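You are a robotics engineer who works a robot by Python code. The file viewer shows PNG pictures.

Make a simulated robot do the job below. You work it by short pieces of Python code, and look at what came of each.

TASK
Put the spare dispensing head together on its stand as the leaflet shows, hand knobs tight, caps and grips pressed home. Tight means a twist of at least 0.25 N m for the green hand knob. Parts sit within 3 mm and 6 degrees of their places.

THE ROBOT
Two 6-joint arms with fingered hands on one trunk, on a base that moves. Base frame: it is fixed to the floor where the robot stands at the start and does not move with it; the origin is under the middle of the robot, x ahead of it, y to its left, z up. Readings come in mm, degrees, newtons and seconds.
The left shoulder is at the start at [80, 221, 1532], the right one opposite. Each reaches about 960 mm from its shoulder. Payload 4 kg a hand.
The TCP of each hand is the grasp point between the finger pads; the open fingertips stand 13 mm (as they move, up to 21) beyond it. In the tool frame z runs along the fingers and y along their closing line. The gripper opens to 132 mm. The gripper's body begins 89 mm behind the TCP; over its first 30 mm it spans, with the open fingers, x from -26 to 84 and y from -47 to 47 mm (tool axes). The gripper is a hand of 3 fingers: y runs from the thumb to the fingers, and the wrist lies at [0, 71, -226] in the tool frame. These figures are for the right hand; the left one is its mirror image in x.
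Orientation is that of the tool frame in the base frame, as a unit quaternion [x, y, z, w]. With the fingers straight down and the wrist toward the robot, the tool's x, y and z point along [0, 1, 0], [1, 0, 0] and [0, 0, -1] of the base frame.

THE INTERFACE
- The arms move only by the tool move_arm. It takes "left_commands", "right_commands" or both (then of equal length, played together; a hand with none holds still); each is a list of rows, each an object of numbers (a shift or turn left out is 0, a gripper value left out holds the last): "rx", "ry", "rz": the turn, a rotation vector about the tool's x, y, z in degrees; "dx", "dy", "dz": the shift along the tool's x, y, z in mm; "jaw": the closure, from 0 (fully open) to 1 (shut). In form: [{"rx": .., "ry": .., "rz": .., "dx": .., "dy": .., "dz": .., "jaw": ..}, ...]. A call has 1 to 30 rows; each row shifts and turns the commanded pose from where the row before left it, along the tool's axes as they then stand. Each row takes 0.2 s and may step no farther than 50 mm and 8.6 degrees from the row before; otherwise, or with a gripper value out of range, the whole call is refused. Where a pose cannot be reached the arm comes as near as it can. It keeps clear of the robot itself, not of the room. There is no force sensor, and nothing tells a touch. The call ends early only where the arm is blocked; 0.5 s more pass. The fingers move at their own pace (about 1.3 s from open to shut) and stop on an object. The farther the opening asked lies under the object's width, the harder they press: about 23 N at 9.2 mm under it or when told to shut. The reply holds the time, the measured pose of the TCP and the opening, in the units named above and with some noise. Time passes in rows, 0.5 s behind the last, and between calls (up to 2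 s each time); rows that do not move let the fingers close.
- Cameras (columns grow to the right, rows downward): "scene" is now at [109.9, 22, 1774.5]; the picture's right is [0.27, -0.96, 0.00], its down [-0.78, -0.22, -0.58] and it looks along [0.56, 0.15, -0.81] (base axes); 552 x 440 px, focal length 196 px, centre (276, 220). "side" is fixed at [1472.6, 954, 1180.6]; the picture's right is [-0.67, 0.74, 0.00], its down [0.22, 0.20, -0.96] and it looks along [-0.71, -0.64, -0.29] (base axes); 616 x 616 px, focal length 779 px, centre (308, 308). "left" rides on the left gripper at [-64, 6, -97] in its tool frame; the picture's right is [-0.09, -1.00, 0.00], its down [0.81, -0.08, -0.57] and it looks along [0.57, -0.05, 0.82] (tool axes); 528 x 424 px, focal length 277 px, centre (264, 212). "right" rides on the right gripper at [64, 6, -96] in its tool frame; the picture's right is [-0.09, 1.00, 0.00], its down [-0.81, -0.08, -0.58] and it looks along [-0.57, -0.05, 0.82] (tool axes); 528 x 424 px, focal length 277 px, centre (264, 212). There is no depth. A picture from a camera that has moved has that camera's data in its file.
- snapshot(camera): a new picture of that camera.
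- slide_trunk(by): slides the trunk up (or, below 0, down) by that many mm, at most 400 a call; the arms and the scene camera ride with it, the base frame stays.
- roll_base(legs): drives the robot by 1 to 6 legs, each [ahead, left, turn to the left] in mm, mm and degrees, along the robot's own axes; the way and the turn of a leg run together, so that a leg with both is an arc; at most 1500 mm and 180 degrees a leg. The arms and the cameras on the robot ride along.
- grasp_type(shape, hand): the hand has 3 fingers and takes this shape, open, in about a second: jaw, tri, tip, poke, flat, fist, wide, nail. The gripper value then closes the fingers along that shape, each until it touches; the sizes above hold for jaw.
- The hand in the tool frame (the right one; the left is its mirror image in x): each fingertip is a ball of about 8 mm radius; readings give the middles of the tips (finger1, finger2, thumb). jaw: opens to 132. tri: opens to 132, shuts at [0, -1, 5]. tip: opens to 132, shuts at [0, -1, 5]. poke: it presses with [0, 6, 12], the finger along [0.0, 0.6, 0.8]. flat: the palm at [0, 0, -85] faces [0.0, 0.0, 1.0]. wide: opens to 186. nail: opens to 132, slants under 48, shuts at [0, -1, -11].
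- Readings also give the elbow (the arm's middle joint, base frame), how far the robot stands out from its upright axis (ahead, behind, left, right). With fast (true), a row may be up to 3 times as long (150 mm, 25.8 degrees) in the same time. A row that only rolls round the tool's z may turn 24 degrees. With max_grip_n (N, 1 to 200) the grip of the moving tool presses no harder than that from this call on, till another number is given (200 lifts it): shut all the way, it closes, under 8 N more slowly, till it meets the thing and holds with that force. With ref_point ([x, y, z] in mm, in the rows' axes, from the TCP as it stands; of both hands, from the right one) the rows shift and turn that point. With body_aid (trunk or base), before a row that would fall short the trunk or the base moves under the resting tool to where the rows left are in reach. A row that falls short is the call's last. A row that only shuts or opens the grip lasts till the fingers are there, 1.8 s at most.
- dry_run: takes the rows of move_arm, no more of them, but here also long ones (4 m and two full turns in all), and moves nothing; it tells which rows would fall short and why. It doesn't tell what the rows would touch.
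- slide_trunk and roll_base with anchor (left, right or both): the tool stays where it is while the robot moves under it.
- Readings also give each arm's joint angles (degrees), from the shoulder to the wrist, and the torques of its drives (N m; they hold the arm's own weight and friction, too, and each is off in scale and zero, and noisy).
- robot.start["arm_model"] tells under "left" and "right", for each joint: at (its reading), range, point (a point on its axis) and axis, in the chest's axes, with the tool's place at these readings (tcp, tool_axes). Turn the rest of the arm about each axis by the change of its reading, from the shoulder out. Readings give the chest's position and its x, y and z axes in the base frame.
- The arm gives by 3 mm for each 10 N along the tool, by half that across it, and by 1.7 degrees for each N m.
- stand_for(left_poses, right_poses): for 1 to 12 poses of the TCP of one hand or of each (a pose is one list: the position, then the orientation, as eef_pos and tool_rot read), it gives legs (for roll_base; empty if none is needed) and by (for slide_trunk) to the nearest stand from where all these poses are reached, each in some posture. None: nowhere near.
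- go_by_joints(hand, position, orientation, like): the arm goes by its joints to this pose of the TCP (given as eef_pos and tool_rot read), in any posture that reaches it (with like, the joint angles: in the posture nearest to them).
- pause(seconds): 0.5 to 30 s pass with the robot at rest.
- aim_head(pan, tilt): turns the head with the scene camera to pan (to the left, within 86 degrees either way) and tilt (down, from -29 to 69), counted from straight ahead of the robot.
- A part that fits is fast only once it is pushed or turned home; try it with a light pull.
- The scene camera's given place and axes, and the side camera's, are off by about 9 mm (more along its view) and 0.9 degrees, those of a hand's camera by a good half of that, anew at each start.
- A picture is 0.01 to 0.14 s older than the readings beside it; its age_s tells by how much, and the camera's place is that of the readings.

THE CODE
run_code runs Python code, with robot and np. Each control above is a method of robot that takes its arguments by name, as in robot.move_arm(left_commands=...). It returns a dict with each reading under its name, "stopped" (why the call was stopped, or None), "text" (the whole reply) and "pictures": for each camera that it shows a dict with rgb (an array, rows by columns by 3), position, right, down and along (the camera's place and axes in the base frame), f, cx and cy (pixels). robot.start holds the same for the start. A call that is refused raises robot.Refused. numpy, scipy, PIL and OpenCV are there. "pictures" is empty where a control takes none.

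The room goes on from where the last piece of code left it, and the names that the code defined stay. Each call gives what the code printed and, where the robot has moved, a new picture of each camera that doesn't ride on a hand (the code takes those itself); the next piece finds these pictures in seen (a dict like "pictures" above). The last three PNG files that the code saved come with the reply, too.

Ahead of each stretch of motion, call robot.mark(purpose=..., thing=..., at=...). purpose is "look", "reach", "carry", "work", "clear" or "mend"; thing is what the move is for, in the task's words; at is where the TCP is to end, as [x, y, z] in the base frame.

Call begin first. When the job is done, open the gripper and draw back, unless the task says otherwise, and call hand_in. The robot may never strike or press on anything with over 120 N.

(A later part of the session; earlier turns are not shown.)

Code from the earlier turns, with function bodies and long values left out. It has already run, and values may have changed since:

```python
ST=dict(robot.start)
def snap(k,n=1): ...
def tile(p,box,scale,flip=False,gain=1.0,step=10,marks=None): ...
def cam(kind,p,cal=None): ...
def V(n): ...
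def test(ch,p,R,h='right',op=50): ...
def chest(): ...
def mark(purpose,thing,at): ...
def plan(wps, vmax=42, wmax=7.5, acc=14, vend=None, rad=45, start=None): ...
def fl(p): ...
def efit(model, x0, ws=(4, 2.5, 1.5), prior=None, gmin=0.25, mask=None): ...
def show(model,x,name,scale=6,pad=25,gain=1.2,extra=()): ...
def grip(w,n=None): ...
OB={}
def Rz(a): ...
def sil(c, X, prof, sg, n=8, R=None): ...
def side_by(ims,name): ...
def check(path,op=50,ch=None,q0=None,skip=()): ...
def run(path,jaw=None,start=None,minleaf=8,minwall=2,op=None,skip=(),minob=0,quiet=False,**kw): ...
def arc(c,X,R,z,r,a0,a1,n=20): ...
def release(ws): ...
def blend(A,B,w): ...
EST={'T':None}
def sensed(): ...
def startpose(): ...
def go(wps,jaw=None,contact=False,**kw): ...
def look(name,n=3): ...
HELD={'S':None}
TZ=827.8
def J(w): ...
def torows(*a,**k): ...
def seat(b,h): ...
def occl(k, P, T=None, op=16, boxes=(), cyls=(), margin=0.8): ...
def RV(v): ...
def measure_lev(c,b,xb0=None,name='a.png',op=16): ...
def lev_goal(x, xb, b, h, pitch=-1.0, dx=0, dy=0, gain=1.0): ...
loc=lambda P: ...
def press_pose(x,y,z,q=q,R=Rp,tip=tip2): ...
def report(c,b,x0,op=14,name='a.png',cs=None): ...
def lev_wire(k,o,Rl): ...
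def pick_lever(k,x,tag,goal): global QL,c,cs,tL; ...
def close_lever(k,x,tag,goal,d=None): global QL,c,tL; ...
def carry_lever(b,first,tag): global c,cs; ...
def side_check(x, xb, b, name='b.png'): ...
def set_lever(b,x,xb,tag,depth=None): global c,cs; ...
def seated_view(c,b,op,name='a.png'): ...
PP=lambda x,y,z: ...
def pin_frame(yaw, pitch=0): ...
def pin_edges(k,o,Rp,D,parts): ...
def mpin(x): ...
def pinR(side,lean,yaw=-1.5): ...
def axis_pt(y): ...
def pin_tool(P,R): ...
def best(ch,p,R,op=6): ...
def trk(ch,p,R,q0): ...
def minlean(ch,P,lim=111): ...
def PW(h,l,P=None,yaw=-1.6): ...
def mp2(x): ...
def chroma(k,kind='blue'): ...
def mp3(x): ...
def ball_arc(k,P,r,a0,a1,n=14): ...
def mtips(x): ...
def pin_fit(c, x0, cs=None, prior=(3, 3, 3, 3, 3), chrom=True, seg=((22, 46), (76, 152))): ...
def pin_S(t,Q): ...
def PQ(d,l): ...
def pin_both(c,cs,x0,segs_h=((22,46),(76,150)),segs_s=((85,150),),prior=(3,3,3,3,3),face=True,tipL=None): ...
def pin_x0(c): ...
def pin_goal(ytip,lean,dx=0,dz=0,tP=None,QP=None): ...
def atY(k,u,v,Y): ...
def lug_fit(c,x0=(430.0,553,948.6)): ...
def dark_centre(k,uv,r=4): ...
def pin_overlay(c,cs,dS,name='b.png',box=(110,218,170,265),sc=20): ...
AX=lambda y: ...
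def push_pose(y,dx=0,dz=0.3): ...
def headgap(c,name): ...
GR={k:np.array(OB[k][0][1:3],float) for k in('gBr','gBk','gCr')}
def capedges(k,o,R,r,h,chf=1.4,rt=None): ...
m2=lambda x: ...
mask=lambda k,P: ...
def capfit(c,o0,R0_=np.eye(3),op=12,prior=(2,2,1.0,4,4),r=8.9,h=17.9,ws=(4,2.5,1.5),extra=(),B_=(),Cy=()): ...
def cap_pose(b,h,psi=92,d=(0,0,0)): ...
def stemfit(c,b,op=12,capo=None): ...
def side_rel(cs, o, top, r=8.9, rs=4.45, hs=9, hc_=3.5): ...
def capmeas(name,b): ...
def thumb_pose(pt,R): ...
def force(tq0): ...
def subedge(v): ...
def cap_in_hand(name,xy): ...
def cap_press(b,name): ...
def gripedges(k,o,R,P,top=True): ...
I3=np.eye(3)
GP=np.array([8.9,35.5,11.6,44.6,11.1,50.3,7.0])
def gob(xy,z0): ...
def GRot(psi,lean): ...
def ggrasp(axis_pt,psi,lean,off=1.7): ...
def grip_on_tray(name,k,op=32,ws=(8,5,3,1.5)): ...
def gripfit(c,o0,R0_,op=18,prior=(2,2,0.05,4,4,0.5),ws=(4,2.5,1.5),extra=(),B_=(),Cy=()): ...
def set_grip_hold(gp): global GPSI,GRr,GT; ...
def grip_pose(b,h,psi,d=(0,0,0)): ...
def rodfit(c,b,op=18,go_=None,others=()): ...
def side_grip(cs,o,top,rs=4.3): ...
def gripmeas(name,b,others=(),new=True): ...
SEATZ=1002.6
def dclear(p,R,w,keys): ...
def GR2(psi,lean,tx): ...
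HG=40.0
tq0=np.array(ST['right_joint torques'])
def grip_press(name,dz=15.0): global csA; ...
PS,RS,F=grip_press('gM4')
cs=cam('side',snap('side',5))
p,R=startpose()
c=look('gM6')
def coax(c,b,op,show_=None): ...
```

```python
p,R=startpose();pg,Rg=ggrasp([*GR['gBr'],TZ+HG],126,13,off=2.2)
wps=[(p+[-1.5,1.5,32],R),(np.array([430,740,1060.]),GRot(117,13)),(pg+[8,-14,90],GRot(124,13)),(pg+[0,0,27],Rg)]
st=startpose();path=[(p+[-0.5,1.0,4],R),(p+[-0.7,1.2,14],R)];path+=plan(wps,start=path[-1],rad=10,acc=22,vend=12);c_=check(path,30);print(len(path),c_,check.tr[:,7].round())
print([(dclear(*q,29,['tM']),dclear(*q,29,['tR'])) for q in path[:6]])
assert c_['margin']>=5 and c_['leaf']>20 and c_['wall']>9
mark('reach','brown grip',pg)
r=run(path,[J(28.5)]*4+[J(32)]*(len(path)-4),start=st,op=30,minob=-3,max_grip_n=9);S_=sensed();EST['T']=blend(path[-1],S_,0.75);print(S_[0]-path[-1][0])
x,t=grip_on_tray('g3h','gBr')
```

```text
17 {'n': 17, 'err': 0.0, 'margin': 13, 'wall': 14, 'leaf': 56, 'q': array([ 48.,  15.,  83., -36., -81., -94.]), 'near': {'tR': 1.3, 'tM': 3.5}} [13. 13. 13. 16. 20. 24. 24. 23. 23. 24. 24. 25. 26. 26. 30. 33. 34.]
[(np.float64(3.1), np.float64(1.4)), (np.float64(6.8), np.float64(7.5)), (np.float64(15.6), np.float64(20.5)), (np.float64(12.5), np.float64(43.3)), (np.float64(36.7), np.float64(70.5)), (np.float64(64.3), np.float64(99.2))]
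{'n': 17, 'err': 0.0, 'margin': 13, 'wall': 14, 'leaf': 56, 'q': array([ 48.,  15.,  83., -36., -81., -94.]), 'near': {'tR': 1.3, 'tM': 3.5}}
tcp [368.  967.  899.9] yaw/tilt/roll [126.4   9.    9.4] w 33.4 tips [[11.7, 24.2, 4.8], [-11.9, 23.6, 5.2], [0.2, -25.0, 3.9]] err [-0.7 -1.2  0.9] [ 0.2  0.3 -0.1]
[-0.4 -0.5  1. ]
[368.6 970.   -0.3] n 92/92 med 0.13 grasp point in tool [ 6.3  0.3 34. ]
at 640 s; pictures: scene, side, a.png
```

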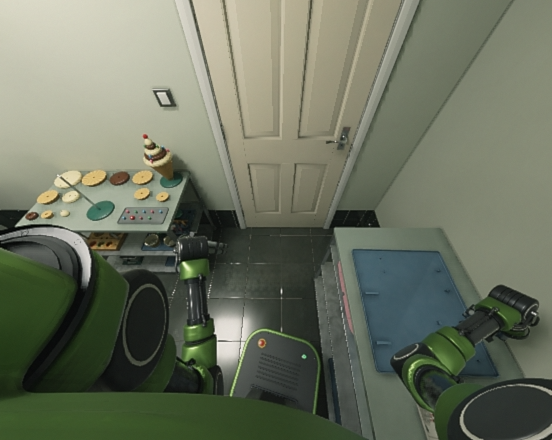

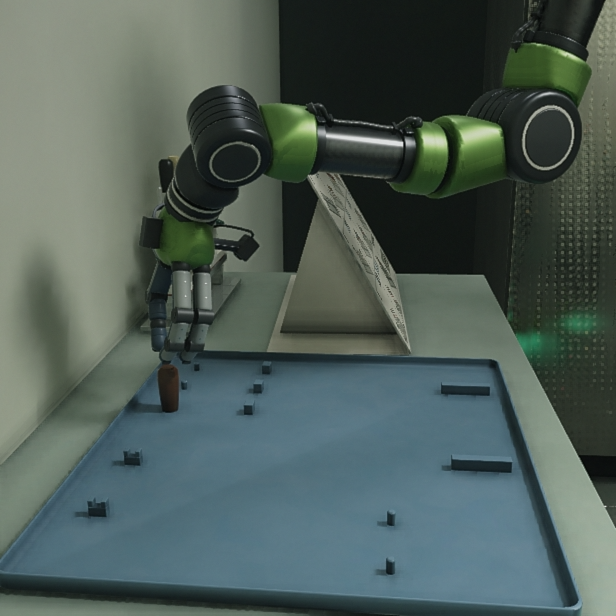

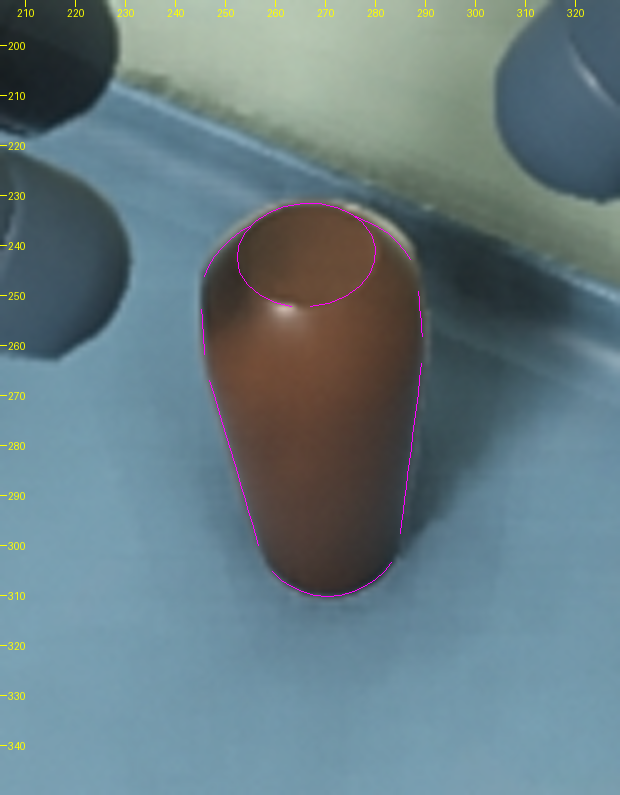

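```python
GR['gBr']=x[:2].copy()+[0.2,0.2];pg,Rg=ggrasp([*GR['gBr'],TZ+HG],126,13,off=2.2)
r=go([(pg+[0,0,15],Rg),(pg,Rg)],vmax=14,op=32,jaw=J(28),skip=('gBr',),rad=6)
x,t=grip_on_tray('g3g','gBr',28,ws=(5,3,1.5))
p,R=startpose();tg=R.T@(np.r_[x[:2],TZ+0.5+HG]-p);print('hold point in tool',tg)
```

```text
{'n': 3, 'err': 0.0, 'margin': 35, 'wall': 104, 'leaf': 119, 'q': array([ 48.,  15.,  79., -37., -77., -91.]), 'near': {}}
tcp [369.7 967.3 873. ] yaw/tilt/roll [126.5   9.7   9.4] w 27.7 tips [[12.4, 22.2, 4.9], [-11.6, 22.2, 5.8], [0.2, -23.3, 4.5]] err [ 0.3 -0.4  1. ] [ 0.2 -0.4 -0. ]
sensed - aim [ 1.6 -0.6  1. ]
[367.5 969.2  -0.3] n 92/92 med 0.18 grasp point in tool [2.9 3.  6.9]
hold point in tool [2.2 3.1 4. ]
at 641 s; pictures: scene, side, a.png
```

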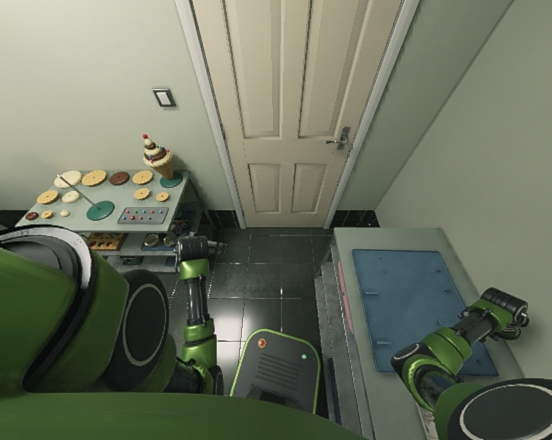

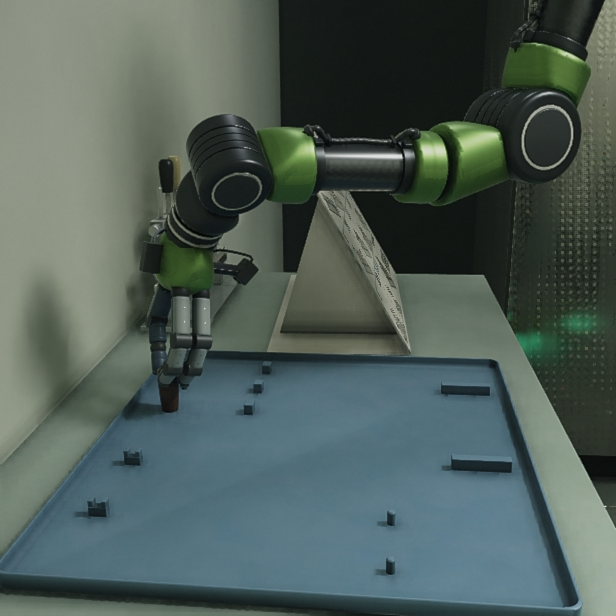

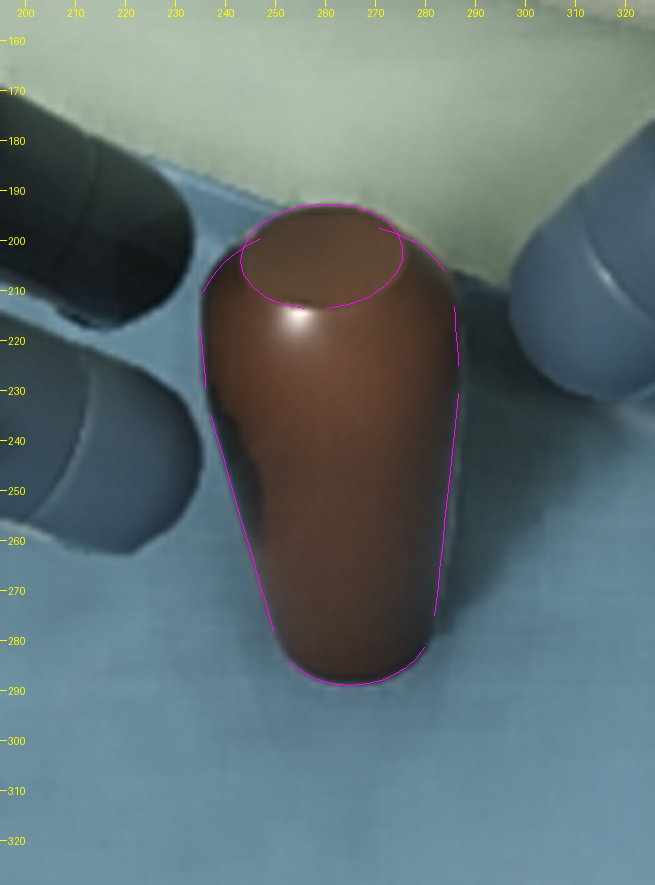

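```python
p,R=startpose();p1=p+R@np.array([1.7,0.8,0.3])
r=run([(p1,R)],[J(23)],start=(p,R),op=28,skip=('gBr',));EST['T']=(p1,R)
grip(13.5,9);c=look('g3c')
p,R=startpose();mark('carry','brown grip',seat('L',115))
r=go([(p+[0,0,20],R)],vmax=10,acc=6,op=19,skip=('gBr',))
c=look('g3l');cs=cam('side',snap('side',5))
p,R=startpose();o0=p+R@np.array([0,2.3,4.4])-[0,0,HG]
o,Rc,x,m=gripfit(c,o0,I3,prior=(2,2,0.02,4,4,0.3));print(o,x[3:],efit.info,'z37 pt in tool',R.T@(x[:3]-p),'bottom',R.T@(o-p))
side_by([tile(fl(V(n)),(215,170,320,295),5,gain=1.4) for n in('g3c','g3l')]+[tile(cs,(145,330,205,420),7,gain=1.4)],'a.png')
```

```text
{'n': 1, 'err': 0.0, 'margin': 38, 'wall': 106, 'leaf': 119, 'q': array([ 48.,  14.,  79., -37., -77., -91.]), 'near': {}}
tcp [369.1 966.9 872.6] yaw/tilt/roll [126.5   9.7   9.4] w 21.8 tips [[12.3, 19.8, 4.7], [-12.2, 18.9, 4.8], [-0.4, -20.2, 4.4]] err [ 0.5 -0.2  0.7] [ 0.1 -0.2  0. ]
grip: tcp [369.  966.8 872.5] yaw/tilt/roll [126.5   9.4   9.3] w 18.0 tips [[12.2, 15.9, 4.8], [-12.9, 16.2, 4.9], [-0.1, -16.7, 3.0]] None
{'n': 3, 'err': 0.0, 'margin': 35, 'wall': 107, 'leaf': 120, 'q': array([ 48.,  14.,  83., -36., -80., -93.]), 'near': {}}
tcp [368.  966.6 890.7] yaw/tilt/roll [126.4   9.6   9.5] w 18.1 tips [[11.5, 14.9, 4.3], [-12.9, 16.2, 4.9], [-0.1, -16.7, 3.0]] err [-0.6 -0.5 -1.2] [ 0.2 -0.1 -0.1]
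sensed - aim [ 0.1  0.1 -0.9]
[368.4 970.1 847.2] [ 0.2 -0.5 -0.2] n 81/92 med 0.23 z37 pt in tool [0.5 2.4 7.4] bottom [ 8.7  1.  43.4]
at 644 s; pictures: scene, side, a.png
```

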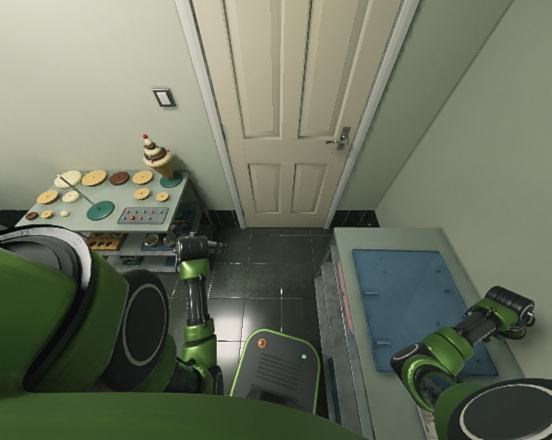

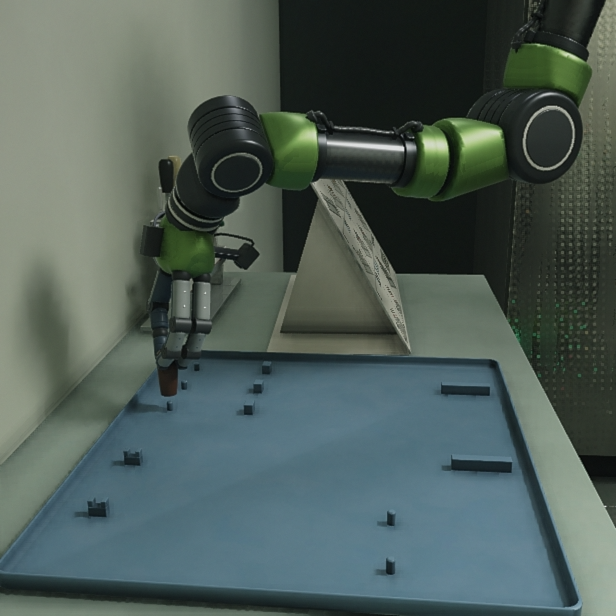

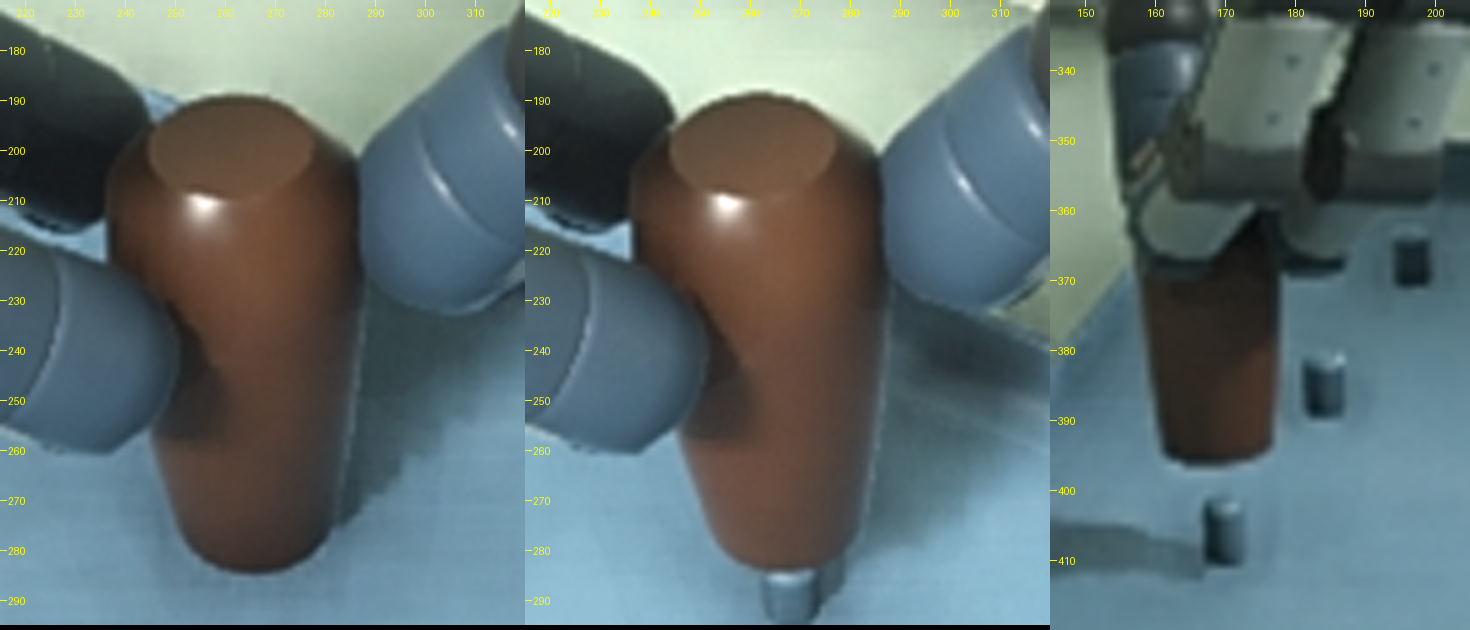

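```python
OB.pop('gBr');set_grip_hold([0.5,2.4,7.4]);print(GT,GPSI)
p,R=startpose();ph,Rh=grip_pose('L',7.5,118.5,d=(-2.0,0.6,0))
wps=[(p+[3,-10,48],R),(np.array([420,800,1040.]),Rz(121-GPSI)@GRr),(np.array([448,680,1078.]),Rh),(ph+[-4,16,8],Rh),(ph,Rh)]
st=startpose();path=plan(wps,start=st,vmax=40,acc=10,vend=8,rad=35);c_=check(path,18);print(len(path),c_,check.tr[:,7].round())
assert c_['margin']>=6 and min(c_['near'].values())>4 and c_['wall']>9
mark('carry','brown grip',ph)
r=go(wps,vmax=40,acc=10,vend=8,op=18,rad=35)
OTH=[np.r_[seat(b,0)[:2],SEATZ] for b in'RM']
c,cs,o,top=gripmeas('gL1','L',others=OTH)
side_by([tile(fl(c),(200,100,460,340),3.5,gain=1.4,step=20),tile(cs,(120,90,200,210),7,gain=1.4)],'b.png')
```

```text
[ 9.   1.1 43.4] 126.36501120542405
16 {'n': 16, 'err': 0.0, 'margin': 16, 'wall': 12, 'leaf': 59, 'q': array([  91.,   31.,   88.,  -19.,  -83., -133.]), 'near': {'lvL': 7.0}} [34. 32. 30. 28. 27. 26. 25. 24. 24. 25. 25. 23. 20. 18. 17. 16.]
{'n': 16, 'err': 0.0, 'margin': 16, 'wall': 12, 'leaf': 59, 'q': array([  91.,   31.,   88.,  -19.,  -83., -133.]), 'near': {'lvL': 7.0}}
tcp [ 464.8  593.5 1070.1] yaw/tilt/roll [118.7  10.7   7.5] w 18.1 tips [[11.5, 14.9, 4.3], [-12.9, 16.2, 4.9], [-0.1, -16.7, 3.0]] err [-0.8 -0.2  1. ] [-0.5 -0.   0.2]
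sensed - aim [ 0.1 -0.3  1.3]
grip tilt [ 0.  -1.3] n 81/92 med 0.14 bottom in tool [ 8.2  0.8 43.5]
rod foot [467.4 596.5 970.1  -0.1   4. ] n 133/136 med 0.14
hand: grip - rod top [-1.1 -0.2  8.9]  nominal [-1.9 -0.3  8.9]
side: across -0.94 up 7.67 tilts rod/grip (top to wall +) 8.0 -1.7 n 42/42 med 0.31 n 36/36 med 0.28
at 648 s; pictures: scene, side, a.png, b.png
```

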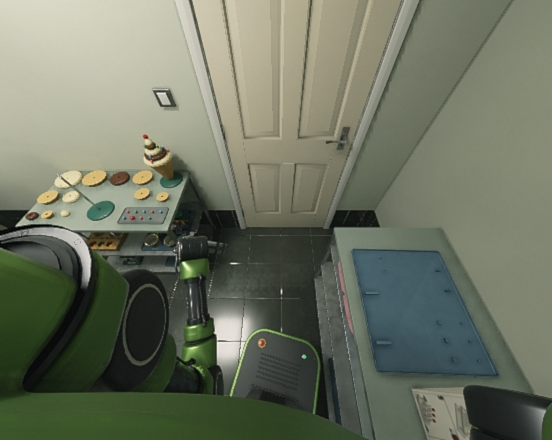

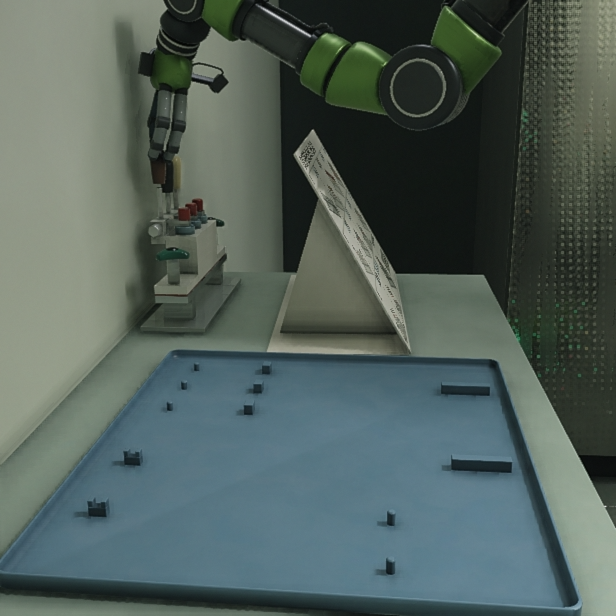

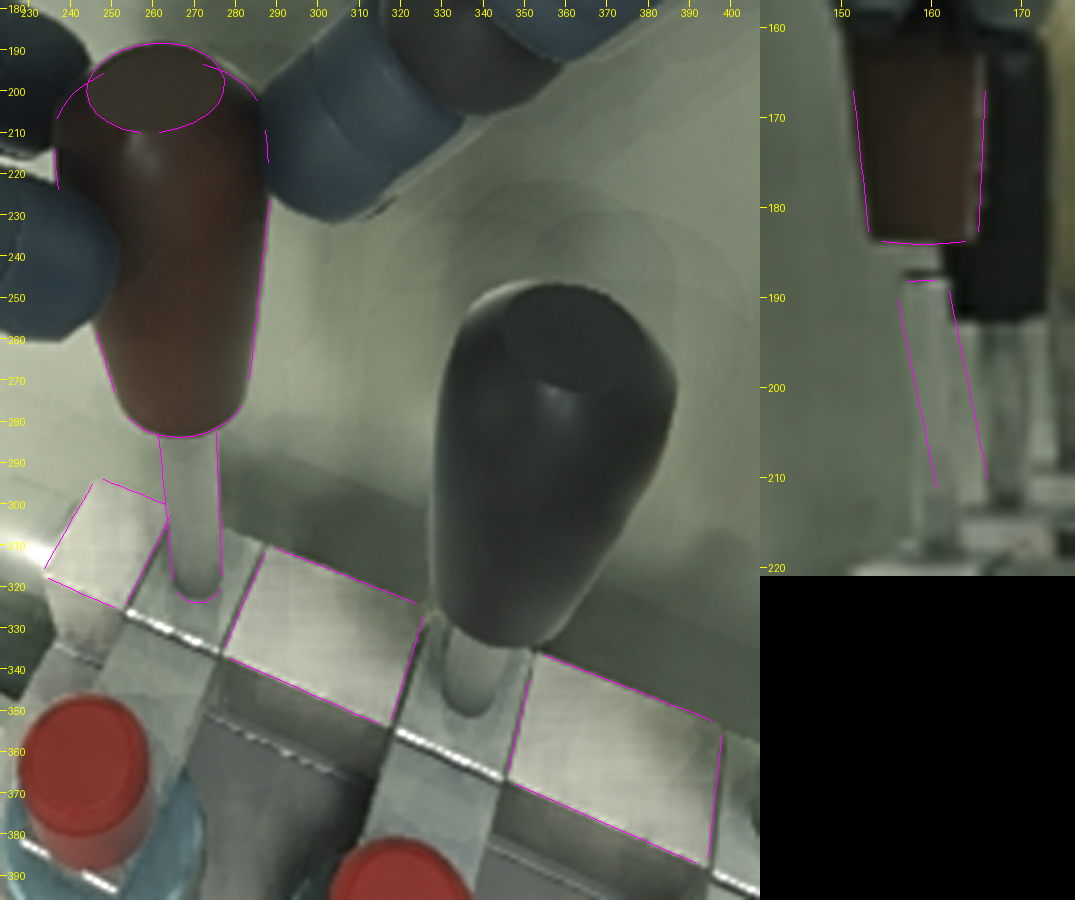

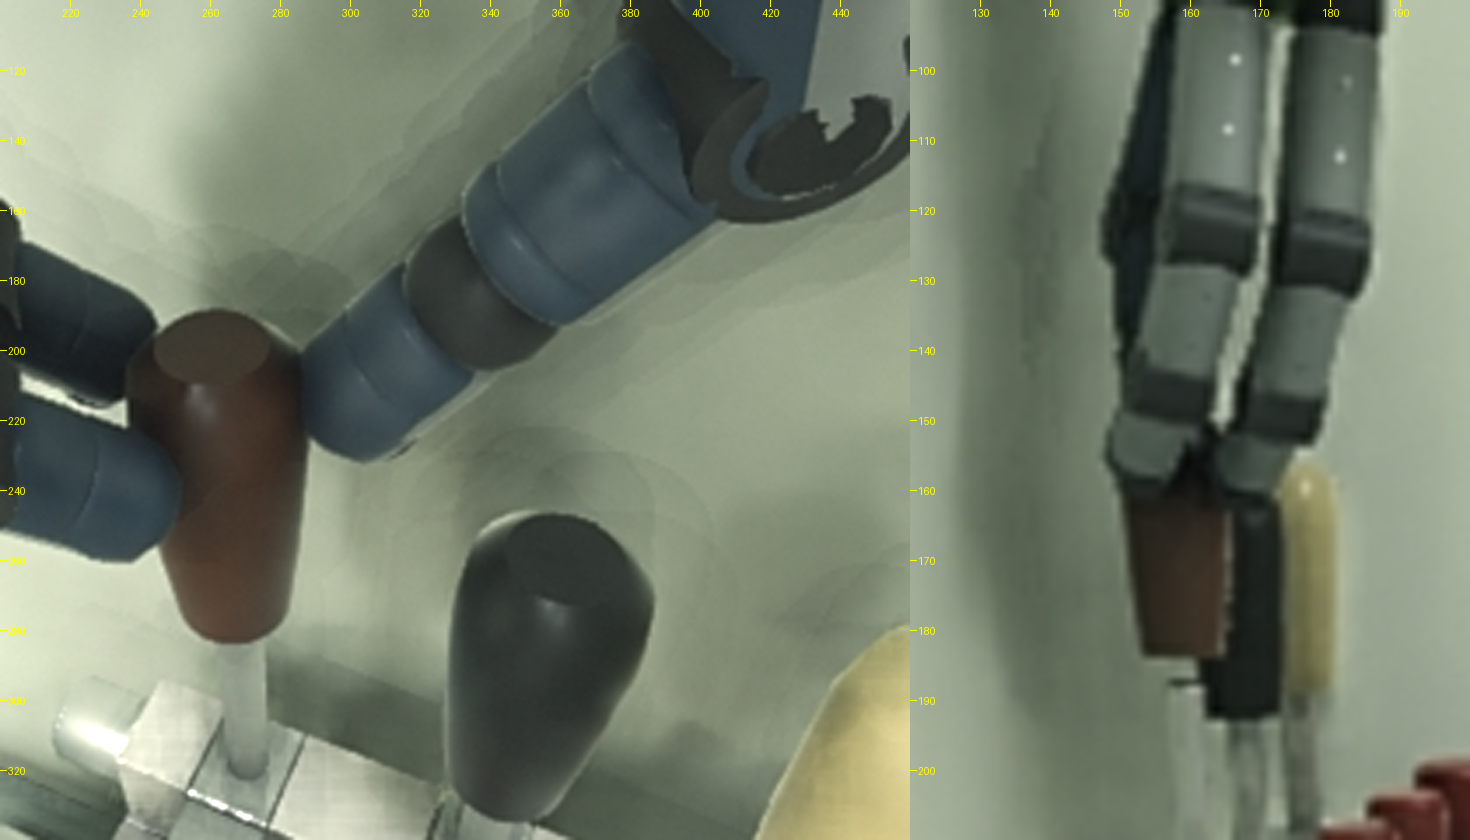

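```python
p,R=startpose();tq0=np.array(ST['right_joint torques']);d=np.array([-0.2,-0.5,0])
mark('work','brown grip',p+d+[0,0,-24])
r=go([(p+d+[0,0,-3.5],R),(p+d+[0,0,-22.5],R)],vmax=6,op=17,contact=True,minob=-25,rad=1)
print('force',force(tq0))
c=look('gL2');cs=cam('side',snap('side',5))
side_by([tile(fl(c),(200,140,420,340),4,gain=1.4,step=20),tile(cs,(135,140,195,225),9,gain=1.4)],'a.png')
```

```text
{'n': 4, 'err': 0.0, 'margin': 16, 'wall': 12, 'leaf': 56, 'q': array([  91.,   29.,   86.,  -19.,  -80., -132.]), 'near': {'lvL': -11.4, 'tM': 1.0}}
tcp [ 465.7  593.8 1051.7] yaw/tilt/roll [118.6  10.9   7.3] w 16.7 tips [[11.8, 13.4, 3.9], [-12.3, 12.6, 4.4], [0.3, -12.9, 2.8]] err [0.2 0.9 4.1] [-0.4 -0.2 -0. ]
sensed - aim [0.5 1.3 3.5]
force [ 1.5 -0.4  6.5]
at 649 s; pictures: scene, side, a.png
```

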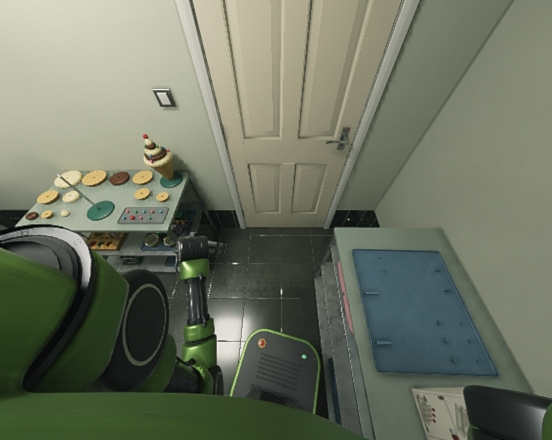

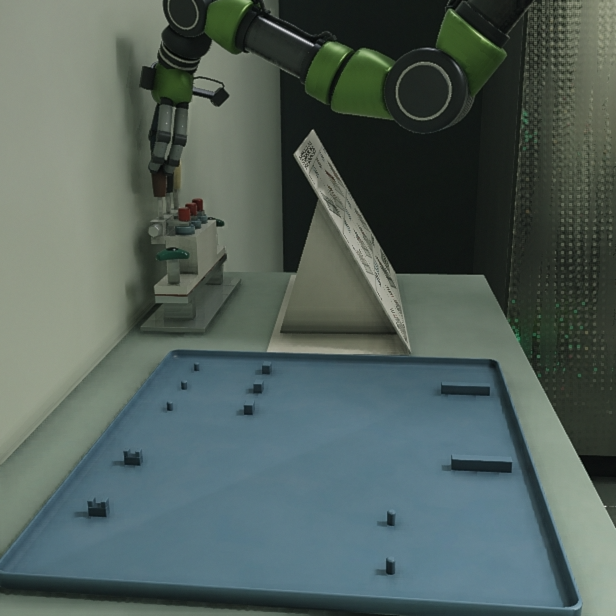

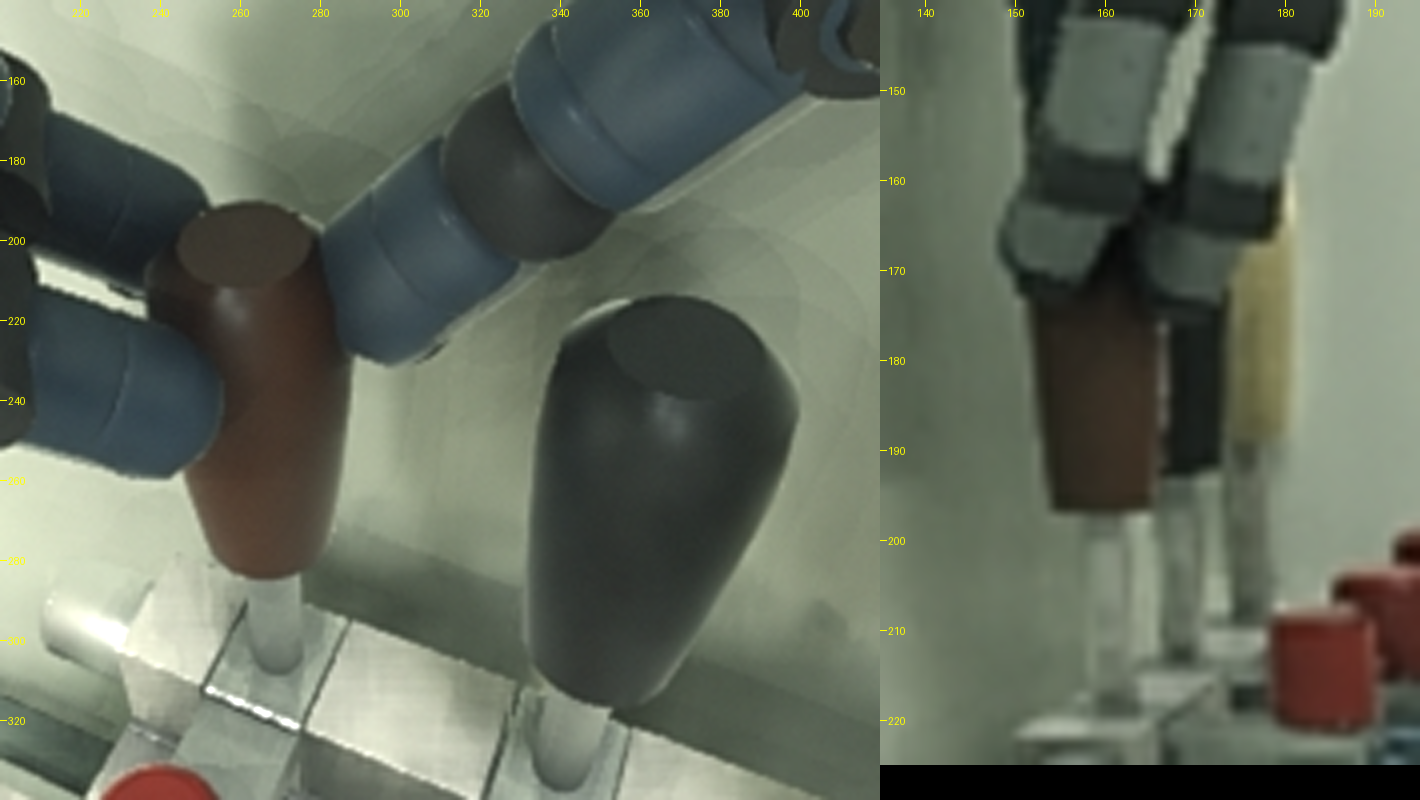

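```python
PS,RS,F=grip_press('gL3',12.5)
```

```text
grip: tcp [ 465.6  594.2 1051.5] yaw/tilt/roll [118.8  10.9   7.6] w 16.7 tips [[11.6, 12.9, 4.0], [-12.3, 12.6, 4.4], [-0.3, -12.1, 2.6]] None
{'n': 3, 'err': 0.0, 'margin': 16, 'wall': 12, 'leaf': 53, 'q': array([  91.,   29.,   85.,  -19.,  -78., -131.]), 'near': {'lvL': -11.6, 'tM': -4.7}}
tcp [ 465.8  594.6 1048.8] yaw/tilt/roll [118.9  11.4   7.6] w 17.0 tips [[11.6, 12.9, 4.0], [-12.3, 12.6, 4.4], [0.0, -12.0, 0.6]] err [ 1.4  1.7 13.7] [-0.1 -0.7  0.2]
sensed - aim [ 2.   1.  14.1]
force [ 0.3  1.4 23.3]
at 651 s; pictures: scene, side, a.png
```

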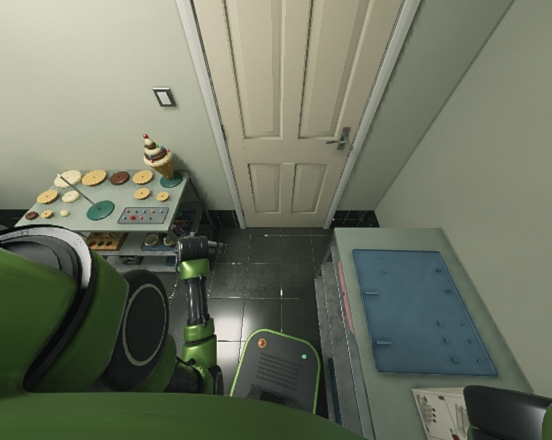

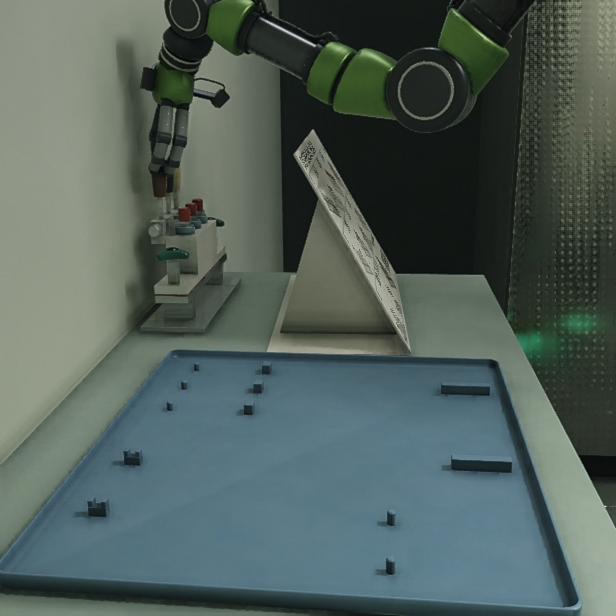

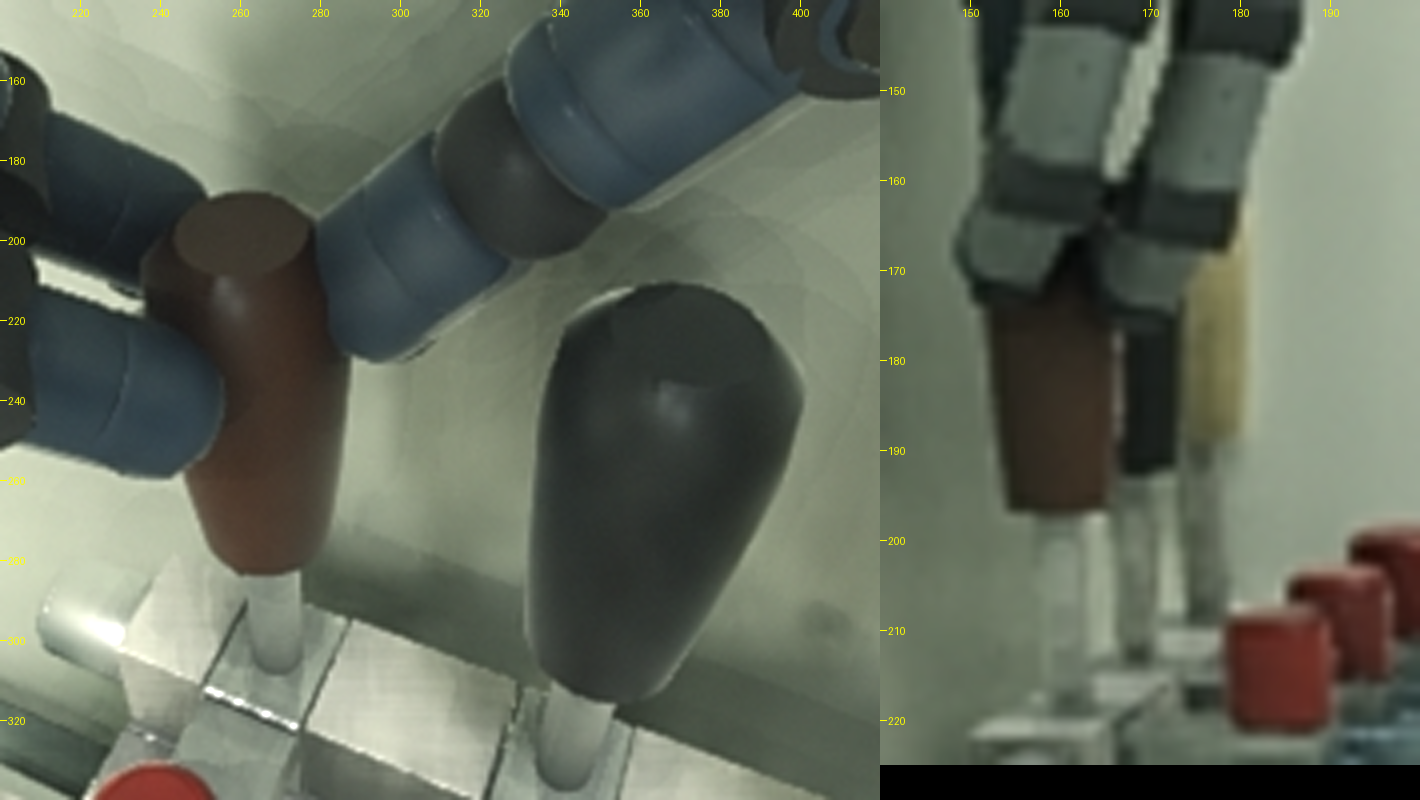

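```python
r=go([(PS+[-0.3,0.3,1.2],RS)],vmax=8,op=15,contact=True,minob=-35,rad=1);print('force',force(tq0))
mark('clear','brown grip',PS+[0,0,30]);release([27.5]);EST['T']=blend(startpose(),sensed(),0.6);HELD['S']=None
c=look('gL4');cs=cam('side',snap('side',5))
side_by([tile(fl(c),(200,140,420,340),4,gain=1.4,step=20),tile(cs,(135,140,195,225),9,gain=1.4)],'a.png')
```

```text
{'n': 2, 'err': 0.0, 'margin': 16, 'wall': 12, 'leaf': 57, 'q': array([  91.,   30.,   85.,  -19.,  -80., -132.]), 'near': {'lvL': -11.1, 'tM': -2.5}}
tcp [ 466.9  594.1 1049.3] yaw/tilt/roll [118.8  10.7   7.6] w 16.4 tips [[12.4, 14.2, 3.8], [-12.3, 12.6, 4.4], [0.0, -12.0, 0.6]] err [1.8 0.8 0.5] [-0.1  0.   0.1]
sensed - aim [1.8 0.9 0.9]
force [ 0.4 -0.4  3.7]
open: tcp [ 465.4  594.5 1048.2] yaw/tilt/roll [118.7  10.6   7.6] w 26.4 tips [[11.9, 18.3, 5.0], [-12.3, 18.2, 5.3], [-0.6, -18.2, 1.9]]
at 653 s; pictures: scene, side, a.png
```

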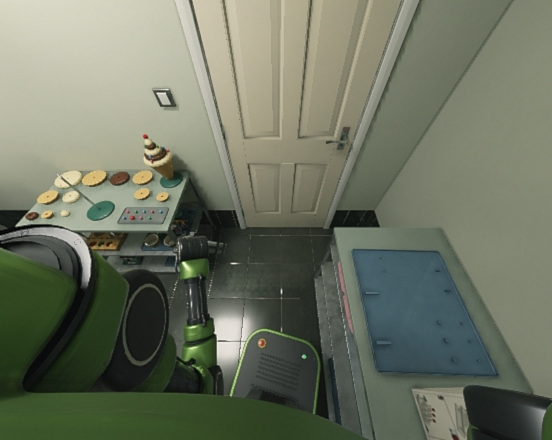

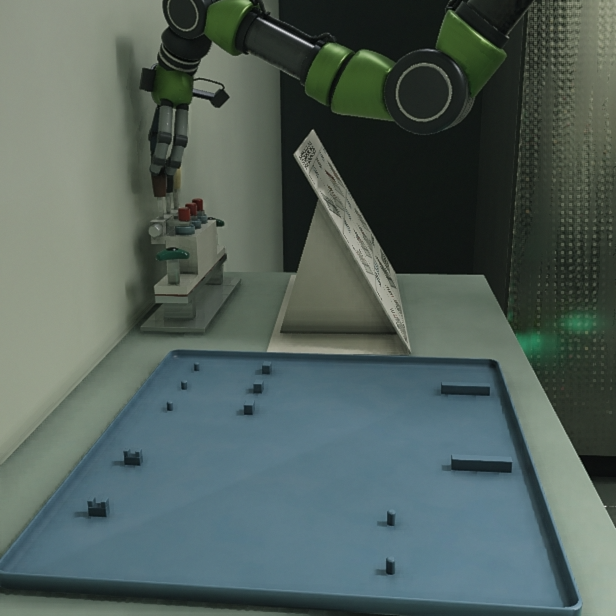

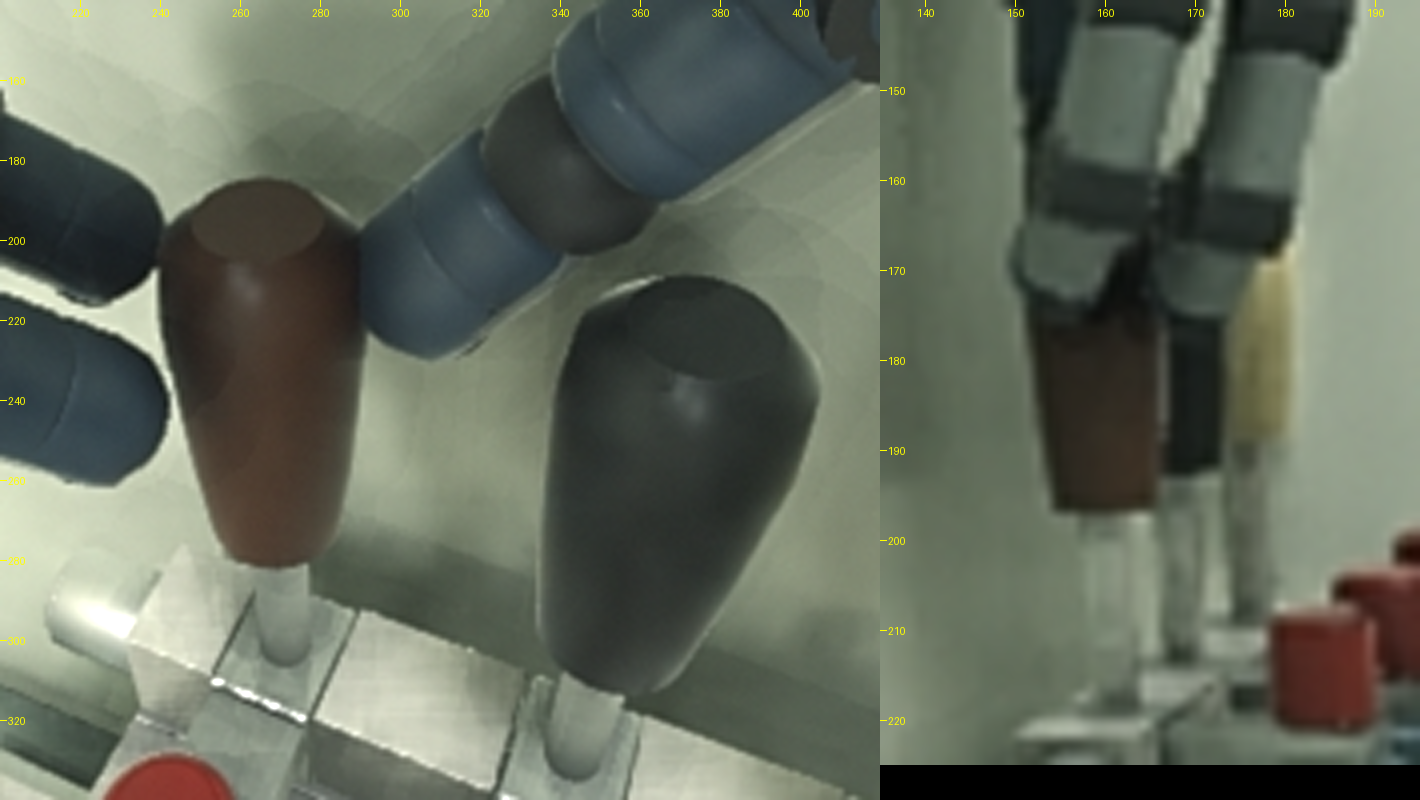

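```python
OB['tL']=gob(seat('L',0)[:2],SEATZ)
p,R=startpose();dy=R[:,1]*[1,1,0]
pe,Re=np.array([372,668,1150.]),GRot(92,16)
wps=[(p-0.5*dy+[-1.5,0,34],R),(np.array([425,635,1118.]),GRot(106,15)),(pe,Re)]
st=startpose();path=[(p-0.7*dy+[0,0,3],R),(p-0.7*dy+[0,0,12],R)];path+=plan(wps,start=path[-1],rad=10,acc=16,vend=10,vmax=30)
c_=check(path[:5],28);print(len(path),c_);c2_=check(path[5:],132,q0=check.tr[-1,:6]);print(c2_,check.tr[:,7].round())
print([(q[0].round().tolist(),dclear(*q,26,['tM']),dclear(*q,26,['tL'])) for q in path[:6]])
print(robot.dry_run(right_commands=torows(*st,path))['text'][:200])
```

```text
9 {'n': 5, 'err': 0.0, 'margin': 16, 'wall': 11, 'leaf': 58, 'q': array([  87.,   28.,   99.,  -25.,  -94., -126.]), 'near': {'tM': 2.1, 'tL': 3.4}}
{'n': 4, 'err': 0.0, 'margin': 3, 'wall': 64, 'leaf': 83, 'q': array([  81.,   24.,  114.,  -39., -112., -116.]), 'near': {}} [15.  9.  5.  3.]
[([465.0, 594.0, 1052.0], np.float64(2.4), np.float64(2.4)), ([465.0, 594.0, 1061.0], np.float64(7.7), np.float64(5.6)), ([464.0, 594.0, 1076.0], np.float64(17.3), np.float64(15.0)), ([451.0, 607.0, 1094.0], np.float64(38.2), np.float64(28.1)), ([434.0, 625.0, 1110.0], np.float64(64.4), np.float64(47.0)), ([415.0, 641.0, 1124.0], np.float64(91.8), np.float64(71.9))]
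every row is in reach
right fingertips at the last pose, as now bent (base frame): [[764.0, 137.0, 1144.0], [778.0, 118.0, 1150.0], [743.0, 104.0, 1148.0]]
at 653 s; pictures: scene, side
```

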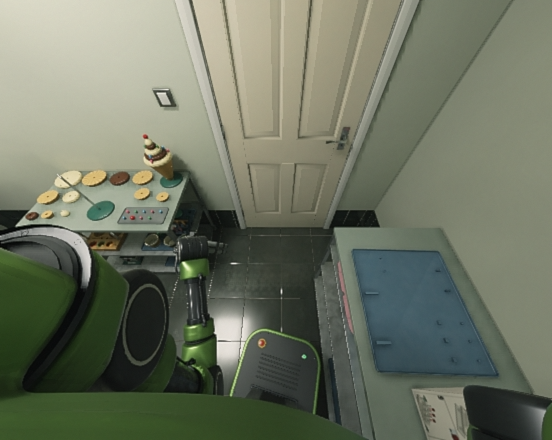

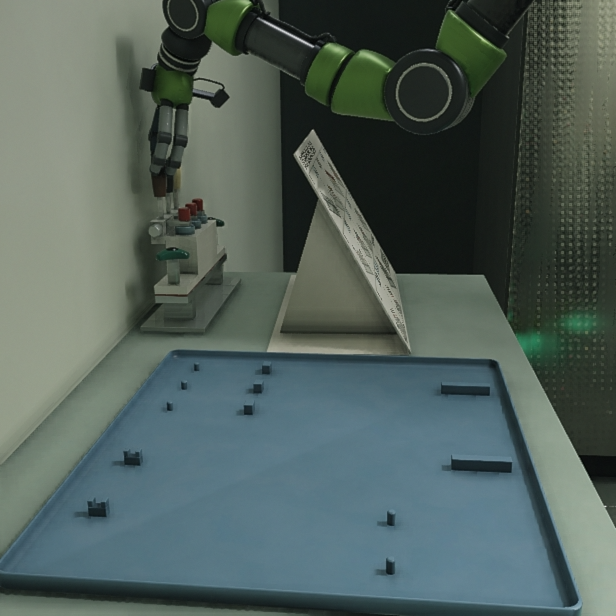

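```python
ch=chest()
for P_ in((385,720,1110),(390,760,1100),(380,700,1130)):
    for psi,lean,tx in((100,16,15),(100,22,15),(110,20,20),(110,20,-2)):
        Re=GR2(psi,lean,tx);t=test(ch,P_,Re,op=132)
        cpos=np.array(P_)+Re@[64,6,-96];al=Re@[-.57,-.05,.82];rt=Re@[-.09,1,0];dn=Re@[-.81,-.08,-.58]
        uv=[np.round([264-277*((q-cpos)@rt)/((q-cpos)@al),212-277*((q-cpos)@dn)/((q-cpos)@al)]).tolist() for q in(np.array([428,430,930.]),np.array([465,508,1050.]),np.array([432,674,930.]))]
        print(P_,psi,lean,tx,None if t is None else (round(t[1]),np.round(t[2])),uv)
```

```text
(385, 720, 1110) 100 16 15 (14, array([105.,  86.])) [[496.0, 373.0], [488.0, 259.0], [270.0, 342.0]]
(385, 720, 1110) 100 22 15 (17, array([107.,  74.])) [[512.0, 393.0], [491.0, 267.0], [273.0, 364.0]]
(385, 720, 1110) 110 20 20 (24, array([96., 75.])) [[513.0, 449.0], [507.0, 310.0], [262.0, 369.0]]
(385, 720, 1110) 110 20 -2 (16, array([86., 84.])) [[737.0, 454.0], [670.0, 262.0], [342.0, 358.0]]
(390, 760, 1100) 100 16 15 (12, array([101.,  79.])) [[539.0, 378.0], [542.0, 262.0], [314.0, 347.0]]
(390, 760, 1100) 100 22 15 (15, array([103.,  67.])) [[558.0, 397.0], [545.0, 269.0], [319.0, 368.0]]
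(390, 760, 1100) 110 20 20 (22, array([92., 67.])) [[566.0, 464.0], [568.0, 322.0], [308.0, 381.0]]
(390, 760, 1100) 110 20 -2 (16, array([82., 78.])) [[861.0, 482.0], [803.0, 266.0], [395.0, 370.0]]
(380, 700, 1130) 100 16 15 (13, array([110.,  95.])) [[464.0, 375.0], [451.0, 266.0], [246.0, 345.0]]
(380, 700, 1130) 100 22 15 (17, array([112.,  93.])) [[478.0, 396.0], [454.0, 277.0], [247.0, 368.0]]
(380, 700, 1130) 110 20 20 (23, array([101.,  84.])) [[476.0, 445.0], [464.0, 313.0], [236.0, 368.0]]
(380, 700, 1130) 110 20 -2 (14, array([91., 89.])) [[665.0, 445.0], [597.0, 274.0], [319.0, 359.0]]
at 653 s; pictures: none, as the robot has not moved
```

```python
pe,Re=np.array([378,700,1130.]),GR2(100,16,15)
wps=[(p-0.5*dy+[-1.5,0,34],R),(np.array([425,640,1110.]),GR2(109,15,6)),(pe,Re)]
st=startpose();path=[(p-0.7*dy+[0,0,3],R),(p-0.7*dy+[0,0,12],R)];path+=plan(wps,start=path[-1],rad=10,acc=16,vend=10,vmax=30)
c_=check(path[:5],28);c2_=check(path[5:],132,q0=check.tr[-1,:6]);print(len(path),c_,c2_)
assert c2_['margin']>8 and c2_['wall']>25 and not c2_['near'] and c_['wall']>9
mark('clear','dispensing head',pe)
r=run(path,[J(27.5)]*5+[0.0]*(len(path)-5),start=st,op=28,minob=-3,max_grip_n=200);EST['T']=None
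c=look('fin1');cs=cam('side',snap('side',8))
tile(fl(c),(180,180,528,424),4,gain=1.2,step=50).save('a.png');tile(cs,(125,140,255,345),4.5,gain=1.4,step=20).save('b.png')
```

```text
10 {'n': 5, 'err': 0.0, 'margin': 16, 'wall': 11, 'leaf': 58, 'q': array([  85.,   26.,  100.,  -29.,  -89., -126.]), 'near': {'tM': 2.1, 'tL': 3.4}} {'n': 5, 'err': 0.0, 'margin': 13, 'wall': 52, 'leaf': 79, 'q': array([  69.,   19.,  113.,  -55., -102., -113.]), 'near': {}}
{'n': 10, 'err': 0.0, 'margin': 13, 'wall': 11, 'leaf': 58, 'q': array([  69.,   19.,  113.,  -55., -102., -113.]), 'near': {'tM': 2.1, 'tL': 3.4}}
tcp [ 378.4  699.3 1131.5] yaw/tilt/roll [ 95.8  17.7 -11.6] w 131.2 tips [[11.9, 73.4, 4.7], [-12.4, 74.1, 5.1], [0.4, -74.8, 4.5]] err [ 0.4 -0.7  1.5] [0.5 0.2 0. ]
at 655 s; pictures: scene, side, a.png, b.png
```

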